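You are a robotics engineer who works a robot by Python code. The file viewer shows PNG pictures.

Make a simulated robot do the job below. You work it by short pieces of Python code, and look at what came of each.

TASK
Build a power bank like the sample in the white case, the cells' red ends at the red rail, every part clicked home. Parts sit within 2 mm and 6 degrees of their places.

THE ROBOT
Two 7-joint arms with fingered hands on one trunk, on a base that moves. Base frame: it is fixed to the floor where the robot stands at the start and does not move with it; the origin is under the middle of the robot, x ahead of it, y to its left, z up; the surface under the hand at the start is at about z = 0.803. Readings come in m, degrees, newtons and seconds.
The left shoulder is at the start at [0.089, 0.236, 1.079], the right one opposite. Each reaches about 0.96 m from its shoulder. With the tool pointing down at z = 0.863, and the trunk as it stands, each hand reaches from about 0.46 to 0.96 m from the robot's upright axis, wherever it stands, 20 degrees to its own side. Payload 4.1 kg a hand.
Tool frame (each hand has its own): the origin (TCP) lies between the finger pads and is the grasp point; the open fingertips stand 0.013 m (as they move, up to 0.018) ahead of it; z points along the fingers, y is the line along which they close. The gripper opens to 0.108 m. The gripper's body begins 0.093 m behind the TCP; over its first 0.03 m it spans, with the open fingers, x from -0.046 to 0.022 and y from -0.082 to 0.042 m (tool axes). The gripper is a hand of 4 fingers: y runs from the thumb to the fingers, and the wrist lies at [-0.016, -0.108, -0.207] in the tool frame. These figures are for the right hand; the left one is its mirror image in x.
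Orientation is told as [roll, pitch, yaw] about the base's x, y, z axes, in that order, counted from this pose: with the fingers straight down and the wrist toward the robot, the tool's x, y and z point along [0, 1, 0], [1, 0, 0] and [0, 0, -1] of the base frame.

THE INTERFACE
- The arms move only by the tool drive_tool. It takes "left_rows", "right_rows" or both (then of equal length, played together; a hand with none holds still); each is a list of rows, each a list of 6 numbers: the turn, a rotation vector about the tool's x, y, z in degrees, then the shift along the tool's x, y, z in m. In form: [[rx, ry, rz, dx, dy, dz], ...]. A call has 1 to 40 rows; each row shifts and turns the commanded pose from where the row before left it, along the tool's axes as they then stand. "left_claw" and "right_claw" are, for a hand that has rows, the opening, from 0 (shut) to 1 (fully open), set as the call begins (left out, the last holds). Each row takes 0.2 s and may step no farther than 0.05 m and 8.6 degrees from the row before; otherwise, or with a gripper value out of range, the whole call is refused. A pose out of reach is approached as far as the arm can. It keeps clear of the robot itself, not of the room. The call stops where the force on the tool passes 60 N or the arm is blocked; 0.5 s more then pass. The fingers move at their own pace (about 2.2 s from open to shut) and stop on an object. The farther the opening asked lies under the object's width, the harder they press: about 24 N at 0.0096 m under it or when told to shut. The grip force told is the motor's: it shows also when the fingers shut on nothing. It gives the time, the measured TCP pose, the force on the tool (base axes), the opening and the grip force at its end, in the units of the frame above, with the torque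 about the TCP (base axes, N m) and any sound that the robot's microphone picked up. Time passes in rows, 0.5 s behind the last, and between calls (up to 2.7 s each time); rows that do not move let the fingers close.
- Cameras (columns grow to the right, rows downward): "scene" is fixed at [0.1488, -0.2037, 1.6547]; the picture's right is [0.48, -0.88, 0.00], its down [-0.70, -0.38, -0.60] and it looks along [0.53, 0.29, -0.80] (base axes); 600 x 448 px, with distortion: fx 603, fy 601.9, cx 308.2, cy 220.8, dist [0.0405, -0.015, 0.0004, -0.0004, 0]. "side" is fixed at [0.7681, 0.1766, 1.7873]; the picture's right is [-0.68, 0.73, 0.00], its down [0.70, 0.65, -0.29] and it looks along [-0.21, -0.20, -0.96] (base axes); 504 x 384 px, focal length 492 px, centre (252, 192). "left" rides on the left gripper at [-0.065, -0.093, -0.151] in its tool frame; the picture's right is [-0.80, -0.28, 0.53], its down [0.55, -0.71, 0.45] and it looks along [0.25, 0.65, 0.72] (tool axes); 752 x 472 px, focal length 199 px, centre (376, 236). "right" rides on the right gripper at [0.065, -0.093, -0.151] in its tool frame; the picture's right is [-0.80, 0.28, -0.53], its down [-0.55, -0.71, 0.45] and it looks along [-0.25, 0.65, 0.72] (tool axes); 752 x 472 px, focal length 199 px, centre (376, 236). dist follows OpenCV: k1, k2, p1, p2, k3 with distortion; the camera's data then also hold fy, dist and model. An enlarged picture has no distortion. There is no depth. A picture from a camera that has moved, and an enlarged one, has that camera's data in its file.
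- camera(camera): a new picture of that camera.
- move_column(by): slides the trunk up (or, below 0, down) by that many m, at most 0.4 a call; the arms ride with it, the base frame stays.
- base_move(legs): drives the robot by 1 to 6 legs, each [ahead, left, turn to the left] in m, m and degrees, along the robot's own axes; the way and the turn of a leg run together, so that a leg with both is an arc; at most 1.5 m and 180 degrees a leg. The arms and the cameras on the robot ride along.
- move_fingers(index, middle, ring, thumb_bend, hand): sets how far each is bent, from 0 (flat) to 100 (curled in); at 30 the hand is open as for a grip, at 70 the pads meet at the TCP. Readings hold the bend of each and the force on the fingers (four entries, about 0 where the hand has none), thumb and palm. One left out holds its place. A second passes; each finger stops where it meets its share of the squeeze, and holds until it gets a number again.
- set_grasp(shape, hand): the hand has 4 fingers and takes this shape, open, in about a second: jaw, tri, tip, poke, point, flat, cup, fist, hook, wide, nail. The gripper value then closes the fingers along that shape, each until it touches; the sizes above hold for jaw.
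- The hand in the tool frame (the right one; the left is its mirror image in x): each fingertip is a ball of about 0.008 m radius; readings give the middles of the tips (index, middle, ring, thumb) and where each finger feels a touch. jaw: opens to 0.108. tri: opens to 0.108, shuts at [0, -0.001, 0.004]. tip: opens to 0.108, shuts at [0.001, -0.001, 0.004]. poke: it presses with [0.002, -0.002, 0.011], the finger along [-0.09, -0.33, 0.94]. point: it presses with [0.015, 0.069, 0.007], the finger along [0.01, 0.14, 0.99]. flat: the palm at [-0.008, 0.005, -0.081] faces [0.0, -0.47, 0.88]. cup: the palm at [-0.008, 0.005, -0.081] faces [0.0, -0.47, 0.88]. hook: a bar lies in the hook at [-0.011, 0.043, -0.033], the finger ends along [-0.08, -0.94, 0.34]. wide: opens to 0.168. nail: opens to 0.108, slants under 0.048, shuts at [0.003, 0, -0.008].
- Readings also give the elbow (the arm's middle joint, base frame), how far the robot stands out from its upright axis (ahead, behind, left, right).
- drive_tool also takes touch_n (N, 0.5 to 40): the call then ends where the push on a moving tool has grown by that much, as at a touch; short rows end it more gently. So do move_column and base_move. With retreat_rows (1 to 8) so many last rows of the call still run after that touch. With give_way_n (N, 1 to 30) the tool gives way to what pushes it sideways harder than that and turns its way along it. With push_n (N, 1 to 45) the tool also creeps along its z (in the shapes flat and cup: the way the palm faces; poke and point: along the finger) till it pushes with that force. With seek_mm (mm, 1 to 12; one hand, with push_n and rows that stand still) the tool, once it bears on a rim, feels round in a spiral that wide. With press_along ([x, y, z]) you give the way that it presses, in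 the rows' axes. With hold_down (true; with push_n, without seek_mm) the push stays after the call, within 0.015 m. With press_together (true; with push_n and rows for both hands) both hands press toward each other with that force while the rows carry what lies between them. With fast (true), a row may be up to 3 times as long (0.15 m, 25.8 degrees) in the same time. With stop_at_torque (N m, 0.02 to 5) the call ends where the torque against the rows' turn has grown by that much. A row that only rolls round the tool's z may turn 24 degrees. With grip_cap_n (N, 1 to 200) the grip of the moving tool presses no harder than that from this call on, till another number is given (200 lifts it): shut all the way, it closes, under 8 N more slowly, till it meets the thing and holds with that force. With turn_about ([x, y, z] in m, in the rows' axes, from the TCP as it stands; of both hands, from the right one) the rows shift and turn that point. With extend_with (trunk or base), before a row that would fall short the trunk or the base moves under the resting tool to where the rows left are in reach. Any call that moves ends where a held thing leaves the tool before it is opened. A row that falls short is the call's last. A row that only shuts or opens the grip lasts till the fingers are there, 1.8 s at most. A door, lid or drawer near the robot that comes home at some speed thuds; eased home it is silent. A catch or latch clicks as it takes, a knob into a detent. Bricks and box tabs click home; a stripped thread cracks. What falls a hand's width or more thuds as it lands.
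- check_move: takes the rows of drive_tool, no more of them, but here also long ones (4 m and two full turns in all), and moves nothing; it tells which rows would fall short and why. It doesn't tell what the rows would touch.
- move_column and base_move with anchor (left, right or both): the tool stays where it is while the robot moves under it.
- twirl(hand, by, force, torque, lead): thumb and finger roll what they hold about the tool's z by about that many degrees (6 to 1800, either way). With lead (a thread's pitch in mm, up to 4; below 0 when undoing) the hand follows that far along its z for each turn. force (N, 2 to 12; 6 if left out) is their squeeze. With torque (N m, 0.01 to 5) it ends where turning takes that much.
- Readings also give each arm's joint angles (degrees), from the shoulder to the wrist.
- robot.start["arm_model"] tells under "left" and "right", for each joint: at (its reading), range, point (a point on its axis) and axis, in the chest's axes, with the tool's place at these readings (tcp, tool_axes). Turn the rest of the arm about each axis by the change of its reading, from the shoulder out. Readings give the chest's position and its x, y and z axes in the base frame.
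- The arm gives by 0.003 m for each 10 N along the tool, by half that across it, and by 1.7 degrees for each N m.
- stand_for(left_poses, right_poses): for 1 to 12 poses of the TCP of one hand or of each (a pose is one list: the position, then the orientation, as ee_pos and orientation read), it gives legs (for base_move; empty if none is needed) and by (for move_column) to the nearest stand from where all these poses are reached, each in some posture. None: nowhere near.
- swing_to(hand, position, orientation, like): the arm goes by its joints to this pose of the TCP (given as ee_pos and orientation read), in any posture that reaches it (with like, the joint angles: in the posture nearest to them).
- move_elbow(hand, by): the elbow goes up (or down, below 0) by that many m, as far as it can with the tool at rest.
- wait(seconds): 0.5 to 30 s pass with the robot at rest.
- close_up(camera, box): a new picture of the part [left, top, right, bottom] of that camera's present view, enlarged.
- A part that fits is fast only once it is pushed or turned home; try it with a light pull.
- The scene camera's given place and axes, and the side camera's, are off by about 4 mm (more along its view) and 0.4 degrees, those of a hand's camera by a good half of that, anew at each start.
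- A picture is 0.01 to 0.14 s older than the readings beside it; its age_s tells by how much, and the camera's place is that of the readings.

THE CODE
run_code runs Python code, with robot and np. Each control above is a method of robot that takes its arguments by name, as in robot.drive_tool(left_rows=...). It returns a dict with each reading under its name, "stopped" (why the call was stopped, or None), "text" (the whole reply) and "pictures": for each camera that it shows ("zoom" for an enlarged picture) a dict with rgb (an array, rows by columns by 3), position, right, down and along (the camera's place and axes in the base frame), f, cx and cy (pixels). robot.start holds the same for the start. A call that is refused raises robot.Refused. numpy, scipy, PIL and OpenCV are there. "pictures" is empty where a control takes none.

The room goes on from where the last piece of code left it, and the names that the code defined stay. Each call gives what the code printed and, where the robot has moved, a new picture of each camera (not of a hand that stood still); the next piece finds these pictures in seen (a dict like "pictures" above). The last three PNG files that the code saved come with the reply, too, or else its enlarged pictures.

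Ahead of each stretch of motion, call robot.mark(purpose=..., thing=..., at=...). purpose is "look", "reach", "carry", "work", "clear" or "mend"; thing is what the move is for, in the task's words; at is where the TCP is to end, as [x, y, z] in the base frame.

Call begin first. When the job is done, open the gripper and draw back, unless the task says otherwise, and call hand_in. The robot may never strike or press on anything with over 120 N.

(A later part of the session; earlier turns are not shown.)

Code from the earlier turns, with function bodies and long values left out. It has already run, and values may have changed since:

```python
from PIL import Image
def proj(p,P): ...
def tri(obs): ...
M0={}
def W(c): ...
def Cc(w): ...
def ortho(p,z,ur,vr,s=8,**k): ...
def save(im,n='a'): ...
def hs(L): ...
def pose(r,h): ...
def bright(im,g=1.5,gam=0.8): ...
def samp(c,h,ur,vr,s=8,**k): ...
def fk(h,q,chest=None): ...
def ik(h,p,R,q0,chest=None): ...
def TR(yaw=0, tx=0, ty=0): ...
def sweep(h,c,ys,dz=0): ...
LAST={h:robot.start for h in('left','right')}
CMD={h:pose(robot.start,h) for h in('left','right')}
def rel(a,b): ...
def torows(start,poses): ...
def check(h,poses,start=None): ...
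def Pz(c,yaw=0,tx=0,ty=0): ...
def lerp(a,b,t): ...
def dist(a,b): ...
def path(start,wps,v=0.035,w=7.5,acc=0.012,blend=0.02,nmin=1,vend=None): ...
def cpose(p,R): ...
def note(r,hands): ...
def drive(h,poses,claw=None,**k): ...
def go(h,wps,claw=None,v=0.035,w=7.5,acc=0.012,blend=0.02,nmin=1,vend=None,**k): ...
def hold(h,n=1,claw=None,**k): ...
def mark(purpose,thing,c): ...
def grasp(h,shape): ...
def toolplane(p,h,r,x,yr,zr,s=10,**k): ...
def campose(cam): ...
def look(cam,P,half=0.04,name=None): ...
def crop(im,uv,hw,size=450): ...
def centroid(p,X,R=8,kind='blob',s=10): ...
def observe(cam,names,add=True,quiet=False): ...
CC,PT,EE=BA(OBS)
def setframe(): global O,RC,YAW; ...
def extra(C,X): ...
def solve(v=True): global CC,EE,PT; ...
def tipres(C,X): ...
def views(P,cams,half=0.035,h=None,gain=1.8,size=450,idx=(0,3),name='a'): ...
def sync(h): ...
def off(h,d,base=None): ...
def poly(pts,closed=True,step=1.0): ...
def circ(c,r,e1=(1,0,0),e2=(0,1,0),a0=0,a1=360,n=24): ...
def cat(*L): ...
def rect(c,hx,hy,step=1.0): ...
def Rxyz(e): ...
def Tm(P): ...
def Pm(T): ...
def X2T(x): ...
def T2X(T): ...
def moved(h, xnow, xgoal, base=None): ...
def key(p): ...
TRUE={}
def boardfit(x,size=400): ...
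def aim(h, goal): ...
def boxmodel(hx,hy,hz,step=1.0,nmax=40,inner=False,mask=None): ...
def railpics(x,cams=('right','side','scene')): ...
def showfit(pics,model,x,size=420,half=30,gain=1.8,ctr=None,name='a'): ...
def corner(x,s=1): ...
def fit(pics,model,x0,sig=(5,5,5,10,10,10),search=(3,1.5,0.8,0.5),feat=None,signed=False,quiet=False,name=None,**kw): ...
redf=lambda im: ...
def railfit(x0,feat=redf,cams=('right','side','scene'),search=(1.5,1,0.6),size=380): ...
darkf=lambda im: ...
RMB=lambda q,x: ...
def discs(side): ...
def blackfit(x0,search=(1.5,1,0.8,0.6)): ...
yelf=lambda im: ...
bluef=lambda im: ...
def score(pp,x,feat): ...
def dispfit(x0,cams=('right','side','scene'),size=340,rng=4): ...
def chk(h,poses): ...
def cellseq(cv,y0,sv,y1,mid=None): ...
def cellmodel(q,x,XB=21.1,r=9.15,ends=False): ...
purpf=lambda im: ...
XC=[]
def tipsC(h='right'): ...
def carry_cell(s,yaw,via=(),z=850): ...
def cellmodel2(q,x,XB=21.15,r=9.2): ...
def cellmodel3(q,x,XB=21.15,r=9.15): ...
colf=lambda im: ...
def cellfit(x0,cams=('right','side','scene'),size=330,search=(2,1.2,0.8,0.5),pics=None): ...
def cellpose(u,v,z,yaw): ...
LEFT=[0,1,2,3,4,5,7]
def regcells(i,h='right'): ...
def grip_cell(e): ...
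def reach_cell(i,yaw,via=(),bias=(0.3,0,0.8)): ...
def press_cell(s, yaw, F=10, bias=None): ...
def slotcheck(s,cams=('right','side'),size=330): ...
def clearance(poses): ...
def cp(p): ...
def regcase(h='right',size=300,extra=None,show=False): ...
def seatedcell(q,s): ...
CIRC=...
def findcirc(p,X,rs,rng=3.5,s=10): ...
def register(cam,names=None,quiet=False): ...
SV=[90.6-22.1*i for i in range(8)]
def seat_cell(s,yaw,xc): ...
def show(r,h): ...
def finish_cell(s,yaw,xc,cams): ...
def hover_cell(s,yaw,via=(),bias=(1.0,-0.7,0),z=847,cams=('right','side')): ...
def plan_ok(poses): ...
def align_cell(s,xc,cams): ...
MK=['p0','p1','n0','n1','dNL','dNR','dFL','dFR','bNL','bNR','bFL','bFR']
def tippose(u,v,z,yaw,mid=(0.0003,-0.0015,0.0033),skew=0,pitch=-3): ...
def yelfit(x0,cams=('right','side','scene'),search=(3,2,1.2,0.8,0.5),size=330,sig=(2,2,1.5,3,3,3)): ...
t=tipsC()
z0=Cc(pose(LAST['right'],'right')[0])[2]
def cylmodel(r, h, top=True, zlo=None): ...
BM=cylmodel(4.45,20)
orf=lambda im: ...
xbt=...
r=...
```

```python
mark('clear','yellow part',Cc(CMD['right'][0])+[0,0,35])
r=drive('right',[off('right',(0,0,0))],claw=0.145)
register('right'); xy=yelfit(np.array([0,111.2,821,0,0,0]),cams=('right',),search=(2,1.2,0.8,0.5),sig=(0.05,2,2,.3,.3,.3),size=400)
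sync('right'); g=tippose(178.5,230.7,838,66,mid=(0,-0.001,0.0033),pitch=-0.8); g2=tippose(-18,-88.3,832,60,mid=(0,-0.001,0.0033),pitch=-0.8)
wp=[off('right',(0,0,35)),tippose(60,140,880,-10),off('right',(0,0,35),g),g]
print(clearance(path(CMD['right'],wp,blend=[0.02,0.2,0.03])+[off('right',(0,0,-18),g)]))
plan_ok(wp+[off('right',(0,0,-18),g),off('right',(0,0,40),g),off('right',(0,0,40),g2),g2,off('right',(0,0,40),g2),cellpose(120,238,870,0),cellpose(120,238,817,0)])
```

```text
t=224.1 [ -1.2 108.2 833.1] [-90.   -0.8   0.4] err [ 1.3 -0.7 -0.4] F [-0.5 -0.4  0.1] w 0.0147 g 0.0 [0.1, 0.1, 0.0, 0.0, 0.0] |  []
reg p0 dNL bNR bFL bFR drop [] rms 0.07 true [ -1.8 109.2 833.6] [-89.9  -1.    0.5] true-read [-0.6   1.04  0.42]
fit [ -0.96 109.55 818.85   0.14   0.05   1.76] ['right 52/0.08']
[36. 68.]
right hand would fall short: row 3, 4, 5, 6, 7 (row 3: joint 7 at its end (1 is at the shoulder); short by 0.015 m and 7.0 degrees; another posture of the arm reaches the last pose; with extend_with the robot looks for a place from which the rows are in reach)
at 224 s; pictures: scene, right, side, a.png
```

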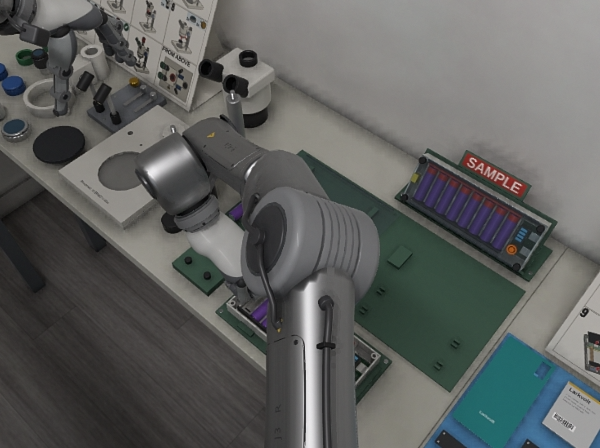

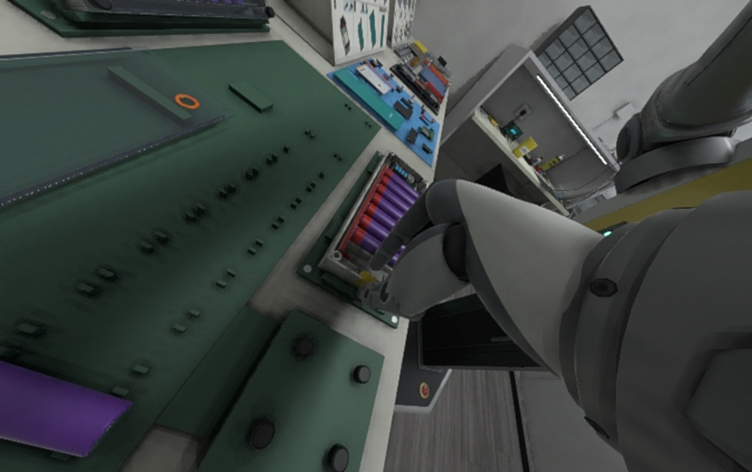

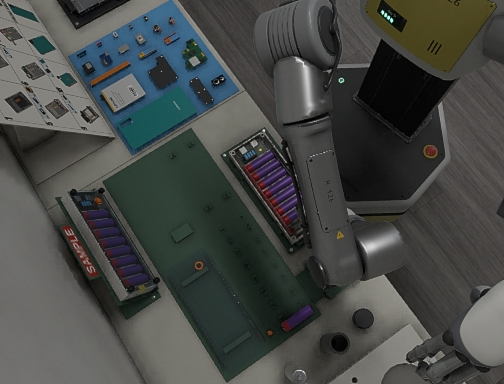

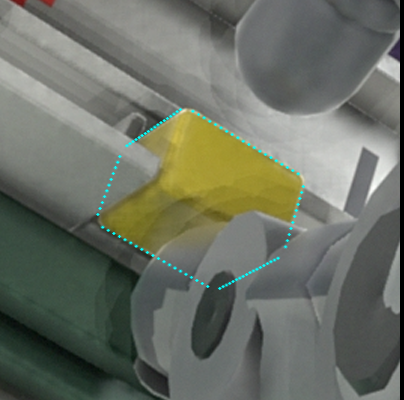

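```python
for yb in (57,54,50):
    g=tippose(178.3,230.7,838,yb,mid=(0,-0.001,0.0033),pitch=-1.5); g2=tippose(-18,-88.3,832,55,mid=(0,-0.001,0.0033),pitch=-1.5)
    wp=[off('right',(0,0,35)),tippose(60,140,880,-15),off('right',(0,0,35),g),g]
    if plan_ok(wp+[off('right',(0,0,-18),g),off('right',(0,0,40),g),off('right',(0,0,40),g2),g2,off('right',(0,0,40),g2),cellpose(120,238,870,0),cellpose(120,238,817,0)]): break
else: raise SystemExit
print(yb,clearance(path(CMD['right'],wp,blend=[0.02,0.2,0.03])+[off('right',(0,0,-18),g)]))
mark('reach','orange button',Cc(g[0])-[0,0,16])
r=go('right',wp,claw=0.14,v=0.033,w=8.2,acc=0.009,blend=[0.02,0.2,0.03],vend=0.004); print(r['right_fingertips'],r['right_joint angles'])
register('right',MK+['ring']); print(tipsC())
def regobj(model,x0,feat,half=0.02,size=380):
    p=look('right',W(x0[:3]),half)
    x=fit([p],model,x0,sig=(2,2,0.01,.01,.01,0.01),search=(3,2,1.5,1,0.6),feat=feat,signed=feat is not None)
    TRUE['right']=off('right',x0[:3]-x[:3],TRUE['right']); t=tipsC(); print('tips',t.tolist(),'mid',np.round(t.mean(0),1))
    showfit([p],model,x,size,25,ctr=[x[:3]]); return t
t=regobj(BM,xbt,orf)
```

```text
right hand would fall short: row 4, 5, 6 (row 4: joint 7 at its end (1 is at the shoulder); short by 0.02 m and 1.0 degrees; another posture of the arm reaches the last pose; with extend_with the robot looks for a place from which the rows are in reach)
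every row is in reach
54 [38. 67.]
t=229.4 [180.  232.2 843. ] [54.   1.2 -1.1] err [1.1 0.7 1.7] F [ 0.7 -0.1  0.3] w 0.0147 g 0.1 [0.0, 0.0, 0.0, 0.0, 0.0] |  []
[[0.0005, 0.0163, 0.0042], [-0.0092, -0.0037, -0.0507], [-0.0271, -0.0086, -0.0596], [0.0002, -0.0164, 0.0027]] [97.1, 13.6, -94.7, 47.0, -78.2, 39.5, -167.8]
no marks
[[189.2 245.7 839.3]
 [170.2 219.1 839.9]]
fit [180.44 229.6  823.63  -0.     0.    -0.  ] ['right 51/0.06']
tips [[187.2, 246.8, 839.3], [168.3, 220.2, 839.9]] mid [177.8 233.5 839.6]
at 229 s; pictures: scene, right, side, a.png
```

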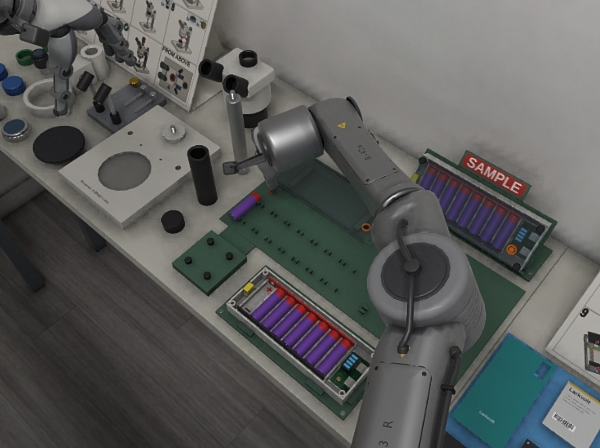

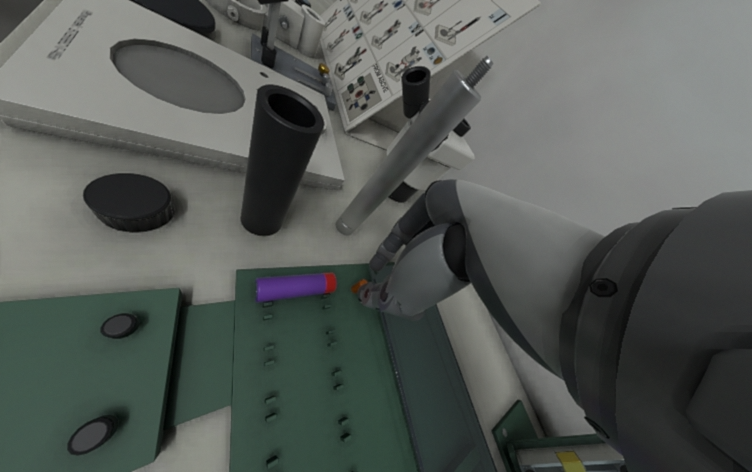

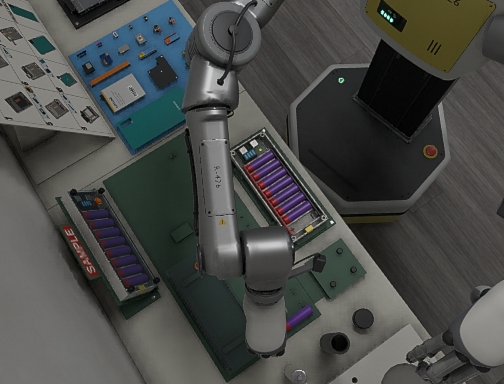

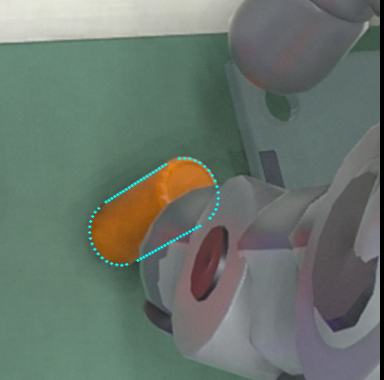

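```python
L=[ortho(M0[c],821.8,(13,37),(168,192),12,gain=4,grid=0) for c in('side','scene','right','left')]
p=look('right',W((25,225,818)),0.015); L.append(crop(bright(p['rgb'],4,1),proj(cp(p),W((25,225,818))),130,288))
save(hs(L),'a')
for i,c in enumerate(((25.2,180),(-24.9,180),(-24.8,225),(25.2,225))):
    ob=[]
    for cam in('side','scene','left'):
        cc,q=findcirc(M0[cam],W((c[0],c[1],821.8)),(4.7,),rng=1.5); ob.append((cp(M0[cam]),proj(cp(M0[cam]),W(cc))))
    X,e=tri(ob); print(i,np.round(Cc(X),2),np.round(np.array(e)*1e3,2)); PT['s%d'%i]=X; CIRC['s%d'%i]=(4.7,)
```

```text
0 [ 24.92 180.04 823.65] [0.16 0.12 0.11]
1 [-24.9  179.99 823.64] [0.08 0.1  0.16]
2 [-24.96 224.91 823.61] [0.14 0.1  0.1 ]
3 [ 25.01 224.9  823.47] [0.07 0.08 0.13]
at 229 s; pictures: a.png
```

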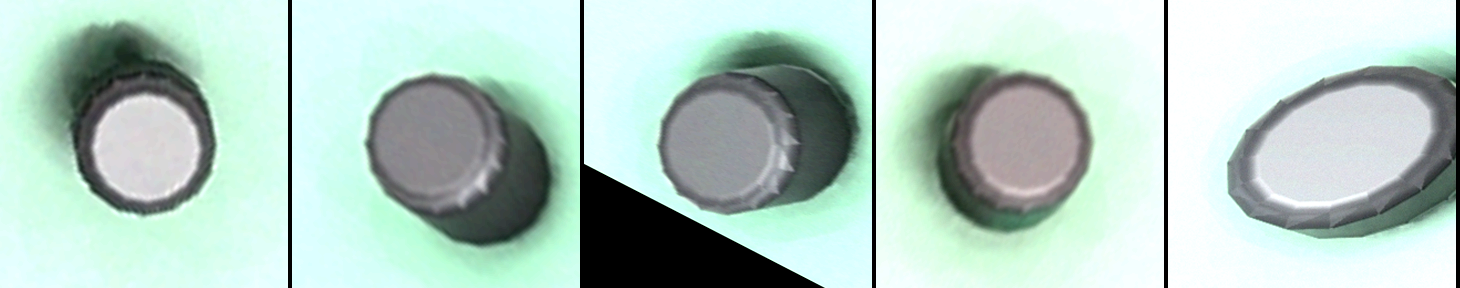

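```python
for i in range(4): CIRC['s%d'%i]=(4.5,)
SK=['s0','s1','s2','s3']
register('right',MK+SK); print(tipsC()); t=regobj(BM,xbt,orf)
d=np.array([178.4,230.9,821.4])-t.mean(0); print(d)
r=go('right',[off('right',(d[0],d[1],d[2]*0.35)),off('right',d)],v=0.003,acc=0.003,blend=0.002,touch_n=1.5)
register('right',MK+SK); t=regobj(BM,xbt,orf)
```

```text
reg s0 s3 drop [] rms 0.03 true [177.2 233.  844.3] [54.   1.2 -1. ] true-read [-2.72  0.81  1.28]
[[186.5 246.5 840.6]
 [167.5 219.9 841.2]]
fit [178.45 230.73 823.63  -0.     0.    -0.  ] ['right 50/0.07']
tips [[186.5, 246.5, 840.6], [167.5, 219.9, 841.2]] mid [177.  233.2 840.9]
[  1.4  -2.3 -19.5]
t=231.4 [180.3 230.  823.9] [54.2  1.3 -1.1] err [0.1 0.9 2.1] F [-0.2  0.2 -0.5] w 0.0147 g 0.0 [0.3, 0.0, 0.1, 0.0, 0.0] |  []
reg s0 s3 drop [] rms 0.03 true [179.4 230.8 824.9] [54.2  1.3 -1. ] true-read [-0.91  0.77  0.93]
fit [178.28 230.61 823.63  -0.     0.     0.  ] ['right 47/0.06']
tips [[188.9, 244.5, 821.2], [169.9, 217.8, 821.7]] mid [179.4 231.2 821.4]
at 231 s; pictures: scene, right, side, a.png
```

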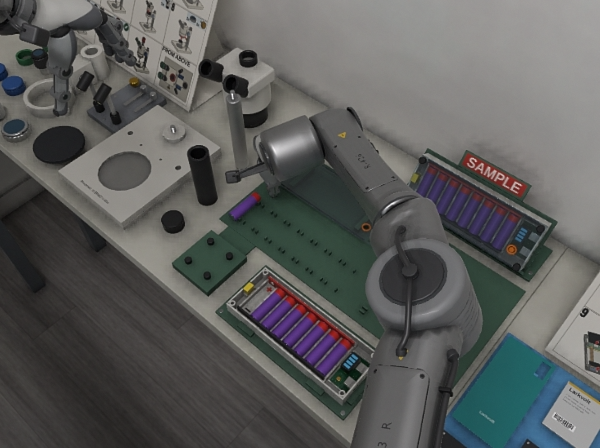

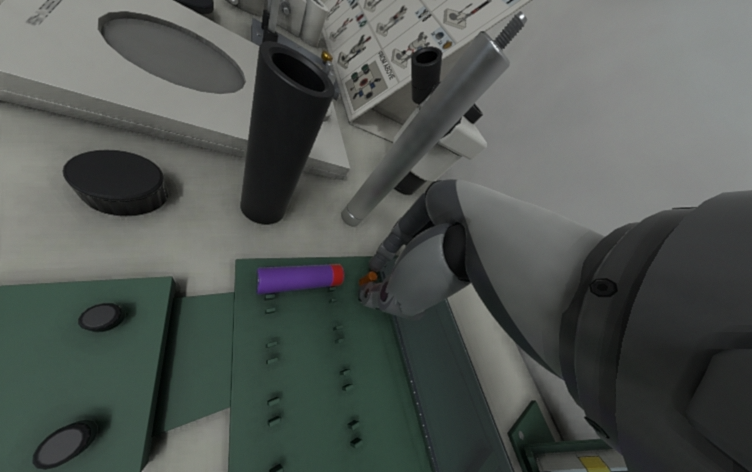

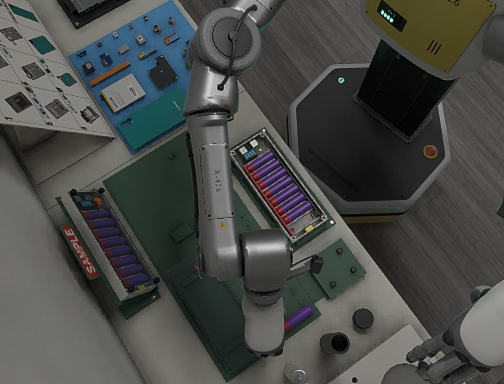

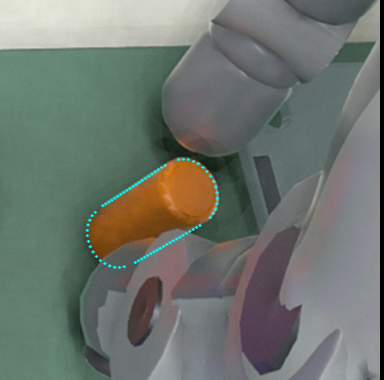

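```python
r=hold('right',3,claw=0,grip_cap_n=6); print(r['right_fingertips'])
V=views(W((178.5,230.7,820)),['right'],0.022,size=330,name='b')
if 0.003<r['right_width']<0.011:
    sync('right'); g2=tippose(-17.3,-88.8,846,55,mid=(0.0007,-0.0017,0.0034),pitch=-1.5)
    mark('carry','orange button',Cc(g2[0])-[0,0,14])
    r=go('right',[off('right',(0,0,52)),off('right',(0,0,25),g2),g2],v=0.03,acc=0.007,blend=[0.025,0.02],vend=0.003); print(r['right_fingertips'])
    register('right',MK+['gc']); t=tipsC(); print(t)
    def btnfit(x0,cams=('right','side','scene'),search=(3,2,1.2,0.8,0.5),size=330,sig=(2,2,1.5,5,5,0.01)):
        pp=[look(c,W(x0[:3]-[0,0,10]),0.02) for c in cams]
        x=fit(pp,BM,x0,sig=sig,search=search,feat=orf,signed=True); showfit(pp,BM,x,size,24,ctr=[x[:3]-[0,0,10]]*len(pp))
        print('foot',np.round(x[:3]+Rxyz(x[3:])@[0,0,-20],2)); return x
    xb_=btnfit(np.r_[t.mean(0)+[0,0,2.2],0,0,0])
```

```text
t=233.1 [179.5 231.3 822.8] [54.1  1.3 -1.2] err [-0.7  2.1  1. ] F [-0.4 -0.9  0.2] w 0.0043 g 5.9 [5.8, 0.0, 0.0, 0.0, 5.9] |  []
[[0.0026, 0.0092, 0.0056], [-0.0089, -0.0032, -0.0606], [-0.0267, -0.0059, -0.0696], [0.0012, -0.0104, 0.0027]]
t=237.9 [-15.2 -89.1 849.3] [55.   1.1 -0.8] err [ 0.6 -1.2 -0.1] F [ 0.2 -0.1 -0.2] w 0.0036 g 5.6 [6.0, 0.0, 0.0, 0.0, 5.9] |  []
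[[0.0026, 0.0092, 0.0056], [-0.0087, -0.002, -0.0635], [-0.0266, -0.0049, -0.0703], [0.0012, -0.0104, 0.0027]]
reg bNR gc drop [] rms 0.12 true [-16.  -88.8 848.6] [55.   1.1 -0.8] true-read [-0.75  0.22 -0.74]
[[-12.8 -79.7 843.2]
 [-22.9 -96.6 845.7]]
fit [-14.37 -86.36 846.98  -3.08   3.16   0.  ] ['right 41/0.04', 'side 0/9.00', 'scene 0/9.00']
foot [-15.47 -87.43 827.04]
at 238 s; pictures: scene, right, side, b.png, a.png
```

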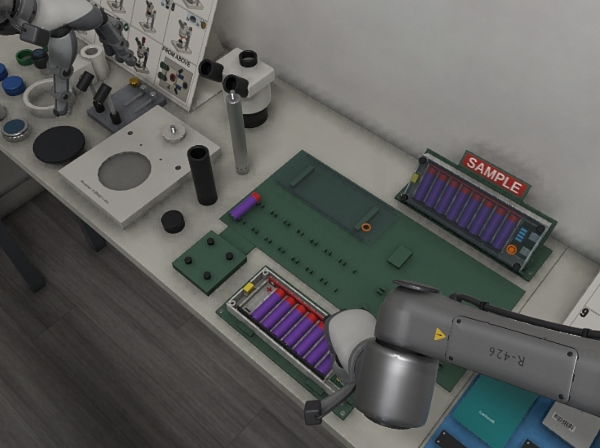

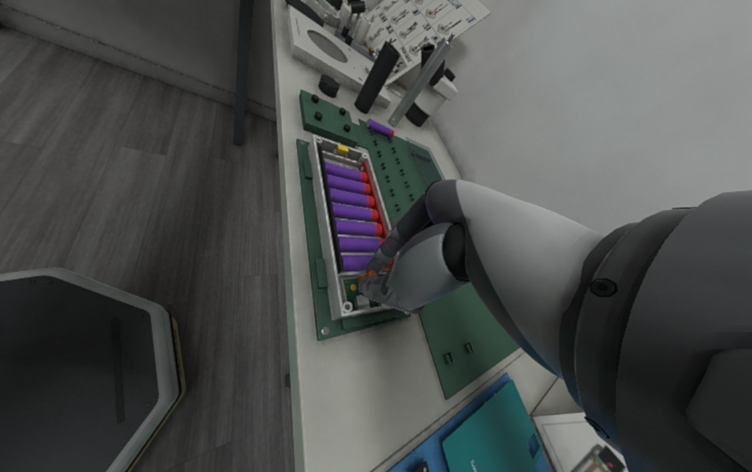

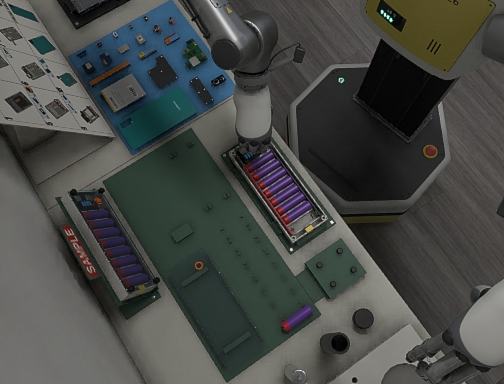

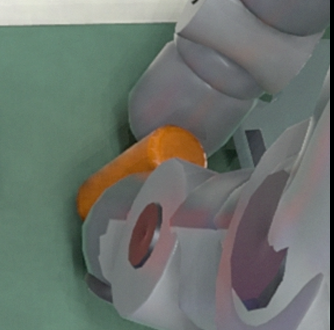

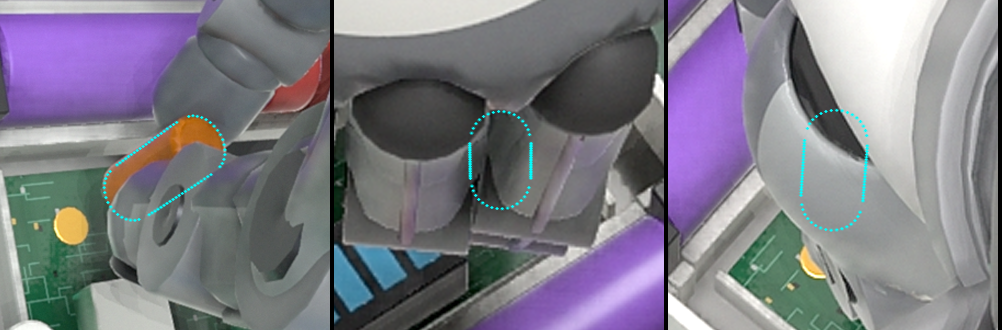

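```python
xb_[:3]+=[-1.0,-0.4,1.5]
xg=np.array([-18.1,-88.3,837.0,0,0,0.])
g=moved('right',xb_,xg)
r=go('right',[off('right',(0,0,5),g),g],v=0.002,acc=0.003,blend=0.002,touch_n=1.5)
register('right',MK+['gc']); t=tipsC(); print(t)
p=look('right',W((-18,-88,822)),0.02)
xb_=fit([p],BM,xg,sig=(2,2,0.02,3,3,0.01),search=(3,2,1.2,0.8,0.5),feat=orf,signed=True); print('foot',np.round(xb_[:3]+Rxyz(xb_[3:])@[0,0,-20],2))
showfit([p],BM,xb_,560,22,ctr=[xb_[:3]-[0,0,12]])
```

```text
t=240.4 [-16.8 -91.8 836.6] [55.   4.  -4.2] err [ 1.8 -2.3 -1.2] F [ 0.2  0.1 -0.4] w 0.0033 g 5.8 [6.0, 0.1, 0.0, 0.0, 6.0] |  []
reg dNR bNR drop [] rms 0.09 true [-18.3 -91.8 836.8] [55.   4.  -4.1] true-read [-1.56 -0.06  0.11]
[[-14.  -83.8 833. ]
 [-25.  -99.4 833. ]]
fit [-17.46 -89.57 837.    -5.25  11.31   0.  ] ['right 37/0.07']
foot [-21.37 -91.4  817.47]
at 240 s; pictures: scene, right, side, a.png
```

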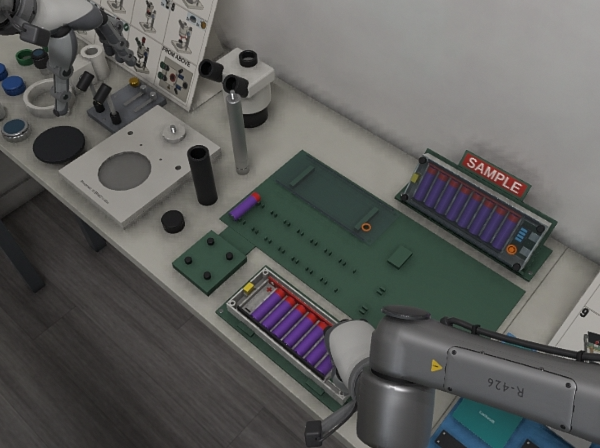

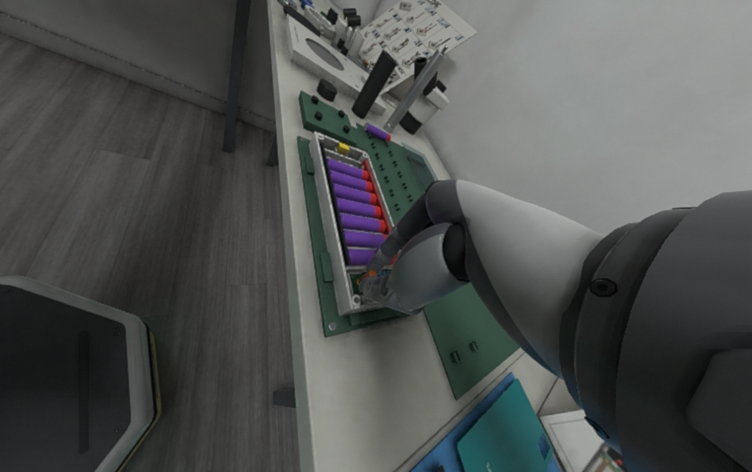

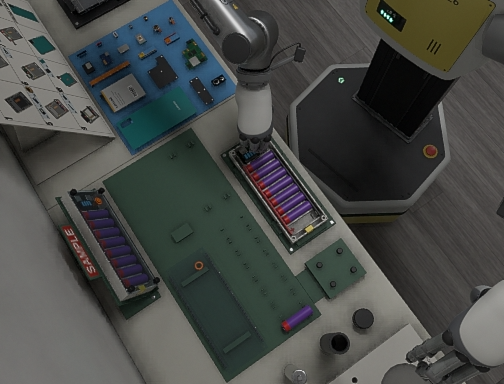

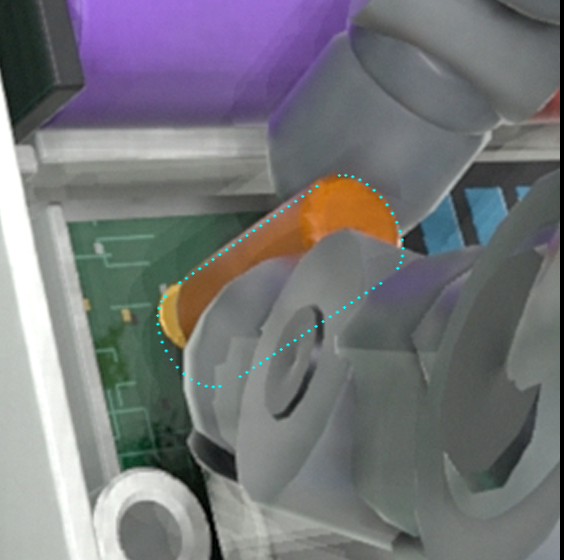

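```python
orf=lambda im:np.clip((im[...,0]-im[...,1])/(im.sum(2)+15)*200,28,50)*4
xb_=fit([p],BM,np.array([-17.5,-89.6,837,0,0,0.]),sig=(2,2,0.02,2,2,0.01),search=(1.5,1.2,0.8,0.5),feat=orf,signed=True); print('foot',np.round(xb_[:3]+Rxyz(xb_[3:])@[0,0,-20],2))
im=ortho(p,813.2,(-26,-10),(-96,-80),20,grid=2,gain=1.6)
showfit([p],BM,xb_,420,18,ctr=[xb_[:3]-[0,0,12]]); save(hs([np.array(Image.open('a.png')),im]),'a')
```

```text
fit [-18.38 -90.06 837.    -1.31  -0.87  -0.  ] ['right 36/0.09']
foot [-18.07 -90.52 817.01]
at 240 s; pictures: a.png
```

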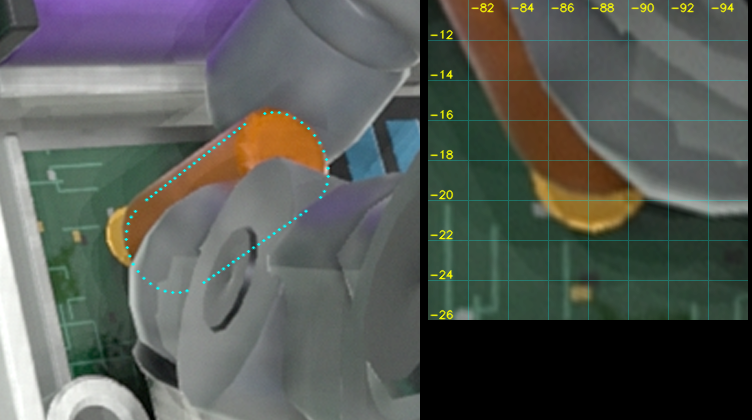

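```python
mark('work','orange button',Cc(CMD['right'][0])-[0,0,4])
r=go('right',[off('right',(-0.4,1.5,-1.2)),off('right',(-0.4,1.5,-8))],v=0.001,acc=0.003,blend=0.0006,touch_n=5)
register('right',MK); t=tipsC(); print(t)
p=look('right',W((-18,-88,822)),0.02)
save(hs([crop(bright(p['rgb']),proj(cp(p),W((-18,-88,823))),130,380),ortho(p,813.2,(-26,-10),(-96,-80),20,grid=2,gain=1.6)]),'a')
```

```text
t=243.0 [-15.1 -89.7 832.6] [55.   4.  -4.2] err [ 3.9 -1.8  2.8] F [ 0.6 -0.5 -0.6] w 0.0042 g 6.0 [6.0, 0.0, 0.0, 0.1, 5.6] | stopped in row 9 (right hand): the force on the tool changed by as much as was asked; the  ['heard: snap']
reg dNL dNR bNR drop [] rms 0.10 true [-16.8 -89.8 833. ] [54.8  4.  -4.1] true-read [-1.77 -0.06  0.34]
[[-11.3 -80.7 829. ]
 [-23.6 -97.4 829.2]]
at 243 s; pictures: scene, right, side, a.png
```

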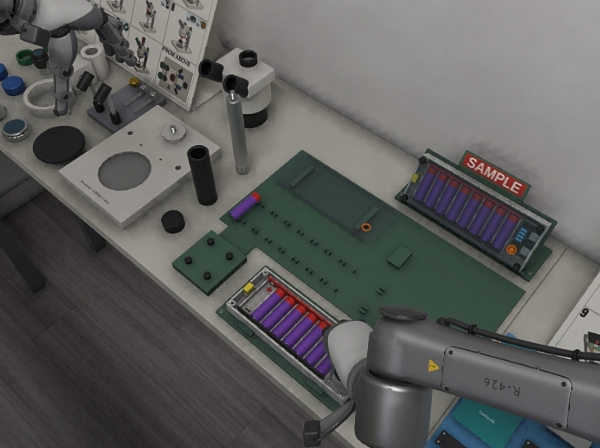

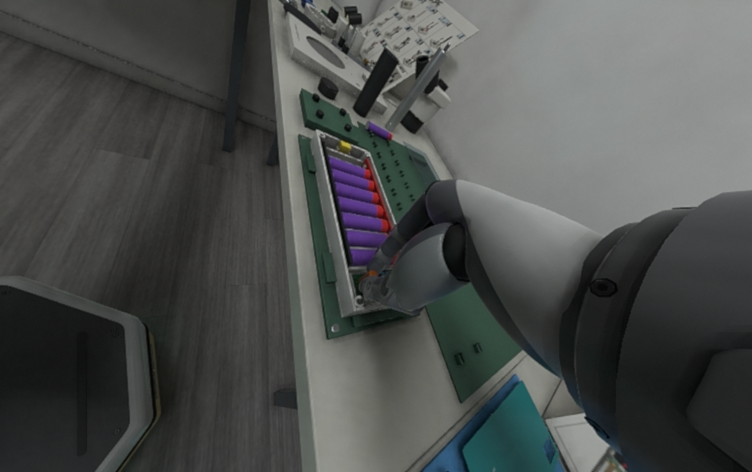

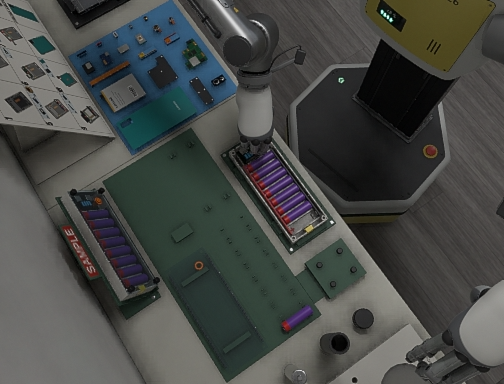

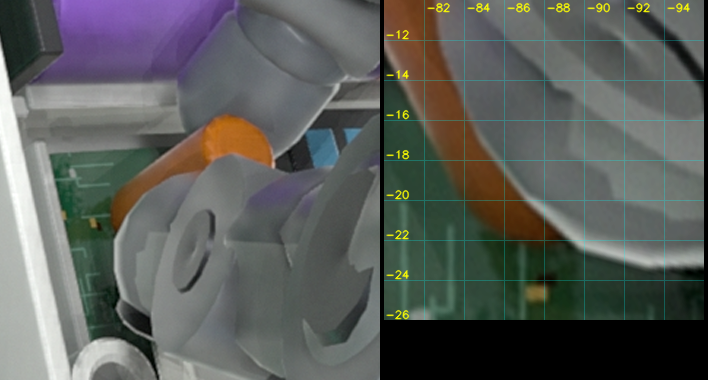

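```python
mark('clear','orange button',Cc(CMD['right'][0])+[0,0,30])
r=drive('right',[off('right',(-0.3,-0.3,0.3)),off('right',(-0.5,-0.6,1.5))],claw=0.115)
r=go('right',[off('right',(0,0,20))],v=0.01,acc=0.006)
register('right',MK)
orf=lambda im:np.clip((im[...,0]-im[...,1])/(im.sum(2)+15)*200,10,40)*3
pb=look('right',W((-18,-88,823)),0.02)
g=cellpose(120,XC[0][1],818,0); sync('right')
if plan_ok([off('right',(0,0,30)),off('right',(0,0,52),g),g,off('right',(0,0,52),g),cellpose(0,SV[0],871,0),cellpose(0,SV[0],838,0)]):
    g=cellpose(120.5,XC[0][1],818.6,0); mark('reach','cell',Cc(g[0]))
    r=go('right',[off('right',(0,10,18)),off('right',(0,0,52),g),g],claw=0.7,v=0.033,w=8.2,acc=0.009,blend=[0.01,0.03],vend=0.003)
    register('right',SK); e=regcells(0)
    pp=[pb]+[look(c,W((-18,-88,823)),0.02) for c in('side','scene')]
    xb_=fit(pp,BM,np.array([-18.1,-88.3,833.3,0,0,0.]),sig=(2,2,2,3,3,0.01),search=(1.5,1.2,0.8,0.5),feat=orf,signed=True); showfit(pp,BM,xb_,300,22,ctr=[xb_[:3]-[0,0,10]]*3,name='b')
```

```text
t=244.7 [-18.  -90.4 833. ] [55.   4.  -4.2] err [-2.4 -0.1 -1.1] F [-0.2  0.2 -0.1] w 0.0118 g 0.1 [0.1, 0.0, 0.0, 0.0, 0.1] |  []
t=246.0 [-19.1 -90.1 853.1] [55.   4.  -4.2] err [-3.5  0.2 -1. ] F [ 0.   0.  -0.2] w 0.0115 g 0.0 [0.0, 0.0, 0.1, 0.0, 0.0] |  []
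reg dNR bNR drop [] rms 0.04 true [-19.7 -89.3 852.5] [54.9  4.1 -4.1] true-read [-0.56  0.87 -0.63]
every row is in reach
t=250.6 [123.4 241.2 822.9] [-2.9  0.2 -0.6] err [1.6 1.1 0.8] F [ 0.2 -0.3  0.7] w 0.0766 g 0.0 [0.0, 0.0, 0.1, 0.1, 0.0] |  []
reg s0 s3 drop [] rms 0.02 true [122.5 241.7 822.9] [-3.   0.2 -0.6] true-read [-0.89  0.48 -0.06]
fit [121.65 236.99 811.35  -0.     0.     0.  ] ['right 101/0.13']
true-read [-1.6  1.1  1. ] tips [[167.4, 240.1, 820.8], [75.3, 239.5, 820.4]] off [1.3 1.7 3.2]
fit [-18.21 -88.03 833.88  -0.68   0.83  -0.  ] ['right 44/0.07', 'side 38/0.25', 'scene 0/9.00']
at 251 s; pictures: scene, right, side, a.png, b.png
```

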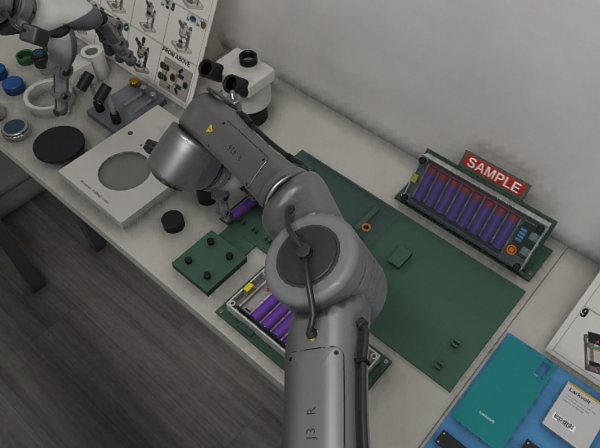

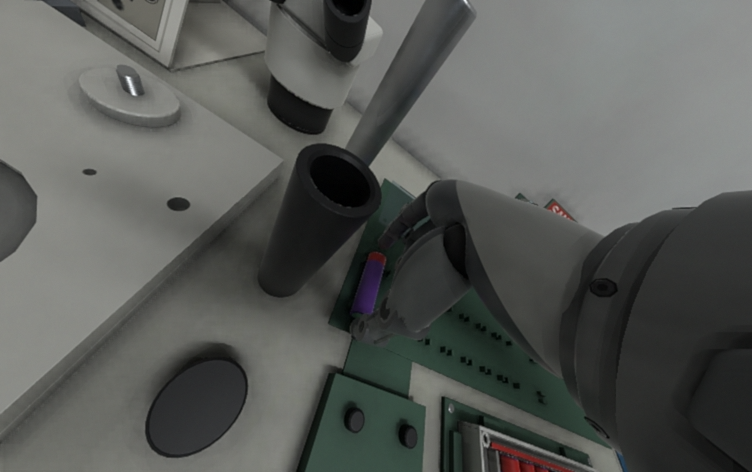

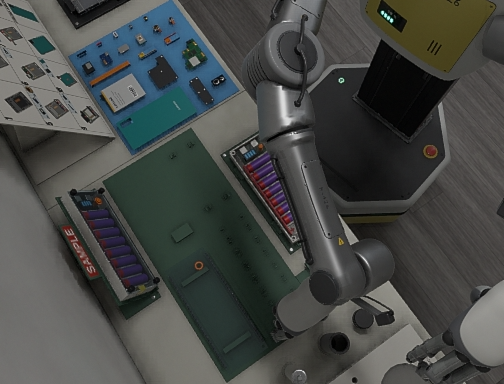

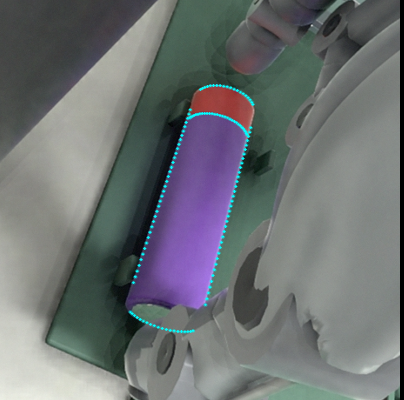

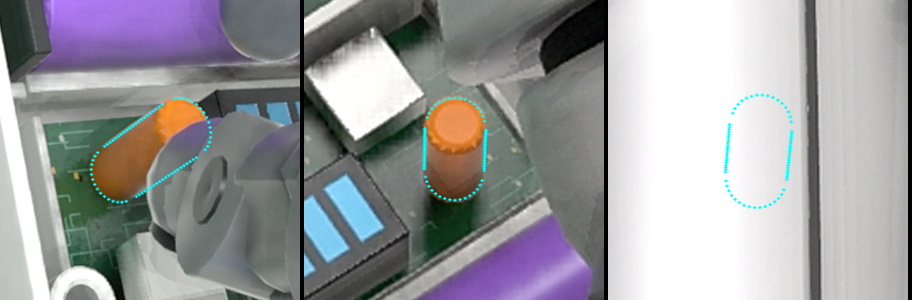

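```python
MK=['p0','n0','dNL','dNR','dFL','dFR','bNL','bNR','bFL','bFR']+SK
grip_cell(np.array([1.4,1.3,2.3])); LEFT.remove(0)
xc=hover_cell(0,0,bias=(0.3,-0.3,0),z=848.5,cams=('right','side','scene'))
```

```text
t=252.1 [122.3 240.3 822. ] [-2.9  0.2 -0.7] err [2.  1.6 2.2] F [0.2 0.1 1.3] w 0.0621 g 9.0 [7.9, 0.1, 0.1, 0.1, 7.8] |  []
t=255.8 [  2.6  91.  849.9] [-2.9  0.2 -0.6] err [ 1.1 -1.2 -2.1] F [ 0.9 -0.4 -0.7] w 0.0604 g 8.4 [8.0, 0.0, 0.0, 0.0, 8.0] |  []
reg dNL dNR dFL s0 s1 s2 drop ['bFL', 'bNR', 'bNL', 'p0'] rms 0.06 true [  2.6  92.8 851.1] [-2.9  0.4 -0.6] true-read [-0.08  1.74  1.15]
tips [[37.7, 91.1, 847.6], [-37.4, 90.9, 847.1]] slot 90.6
fit [ -0.77  89.55 841.22   0.     1.52   0.07] ['right 111/0.08', 'side 25/0.25', 'scene 57/0.14']
at 256 s; pictures: scene, right, side, a.png
```

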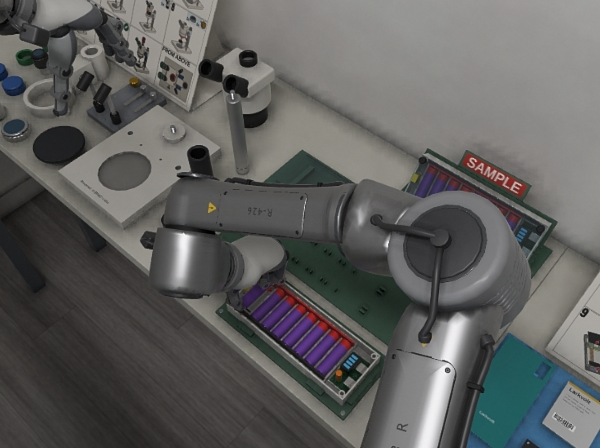

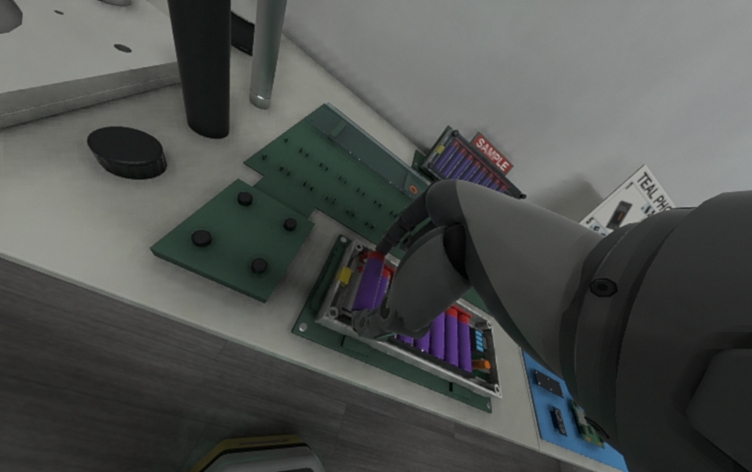

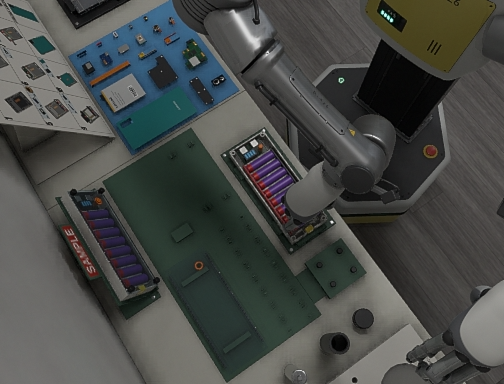

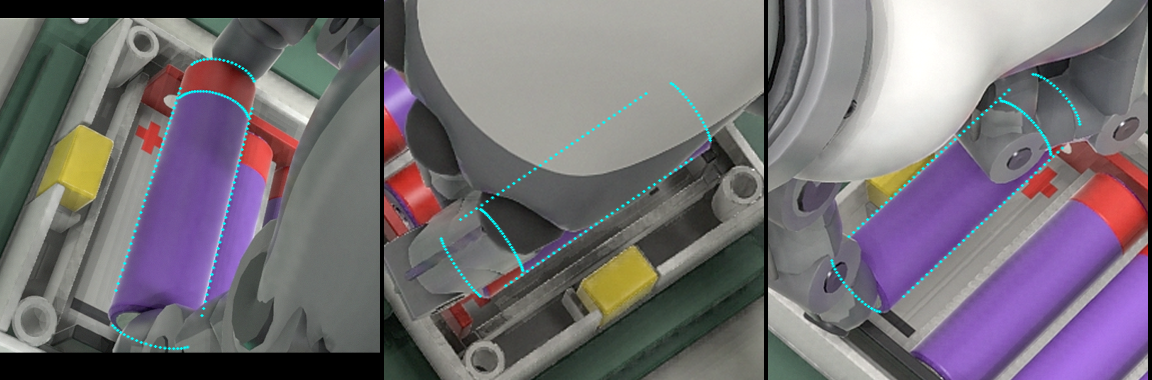

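```python
ok=finish_cell(0,0,xc,('right','side','scene'))
```

```text
t=257.5 [  1.8  91.5 843.9] [-2.9  0.2 -0.6] err [-0.5 -1.8  0.8] F [-0.7 -0.2 -0.8] w 0.0603 g 8.6 [8.0, 0.1, 0.0, 0.1, 7.8] | stopped in row 5 (right hand): the force on the tool changed by as much as was asked; the  []
asked [ 0.8  1.  -8.9] went -6.0 bottom at 826.0
at 257 s; pictures: scene, right, side
```

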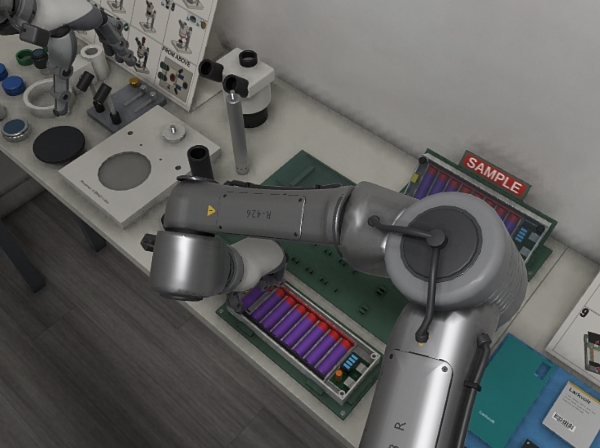

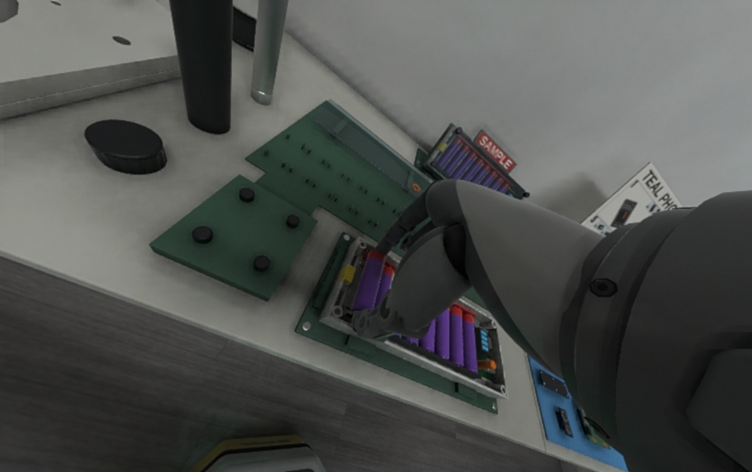

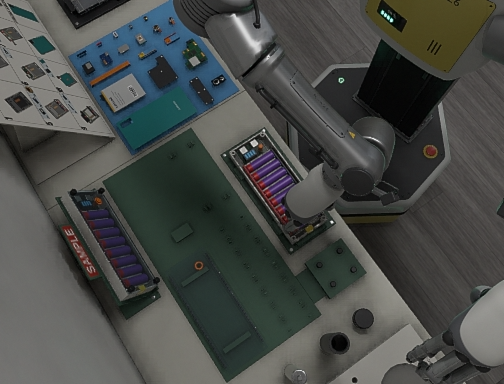

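```python
register('right'); print(tipsC())
xc=cellfit(xc+[0,0.3,-5.5,0,0,0],size=420)
```

```text
reg dNL bNR bFL s1 s2 drop ['dFL'] rms 0.09 true [  1.1  91.7 844.6] [-2.9  0.4 -0.5] true-read [-0.69  0.19  0.67]
[[ 36.2  90.  841. ]
 [-38.9  89.8 840.8]]
fit [ -1.03  90.94 834.61  -0.     2.33  -0.03] ['right 110/0.10', 'side 12/0.47', 'scene 55/0.18']
at 257 s; pictures: a.png
```

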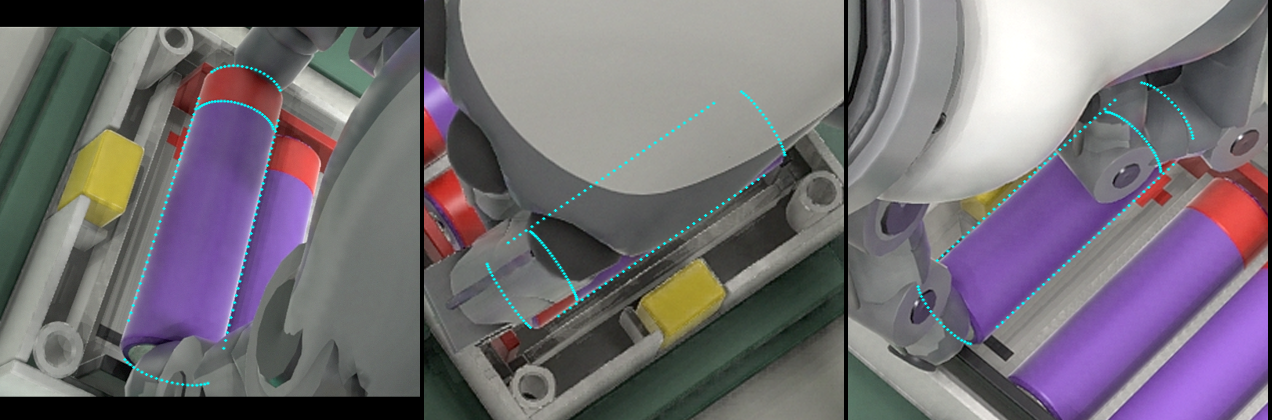

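```python
z0=Cc(pose(LAST['right'],'right')[0])[2]
r=go('right',[off('right',(1.2,0,0.2)),off('right',(1.2,0,-2.9))],v=0.0012,acc=0.003,blend=0.0004,touch_n=2)
register('right'); print(tipsC())
xc=cellfit(xc+[1.1,0,Cc(pose(r,'right')[0])[2]-z0,0,-0.8,0],size=330)
```

```text
t=258.8 [  4.2  91.9 841.2] [-2.9  0.2 -0.6] err [1.2 0.4 0.2] F [-0.8 -0.1 -0.4] w 0.0605 g 8.9 [8.7, 0.0, 0.1, 0.0, 8.5] |  []
reg dNL dNR dFL s0 s1 s2 drop ['bNR', 'bFL'] rms 0.06 true [  4.   93.3 841.3] [-2.9  0.3 -0.6] true-read [-0.24  1.42  0.1 ]
[[ 37.5  92.6 837.9]
 [-36.1  91.5 837.4]]
fit [  0.77  91.54 833.     0.     2.18   0.38] ['right 105/0.08', 'side 13/0.34', 'scene 50/0.23']
at 259 s; pictures: scene, side, a.png
```

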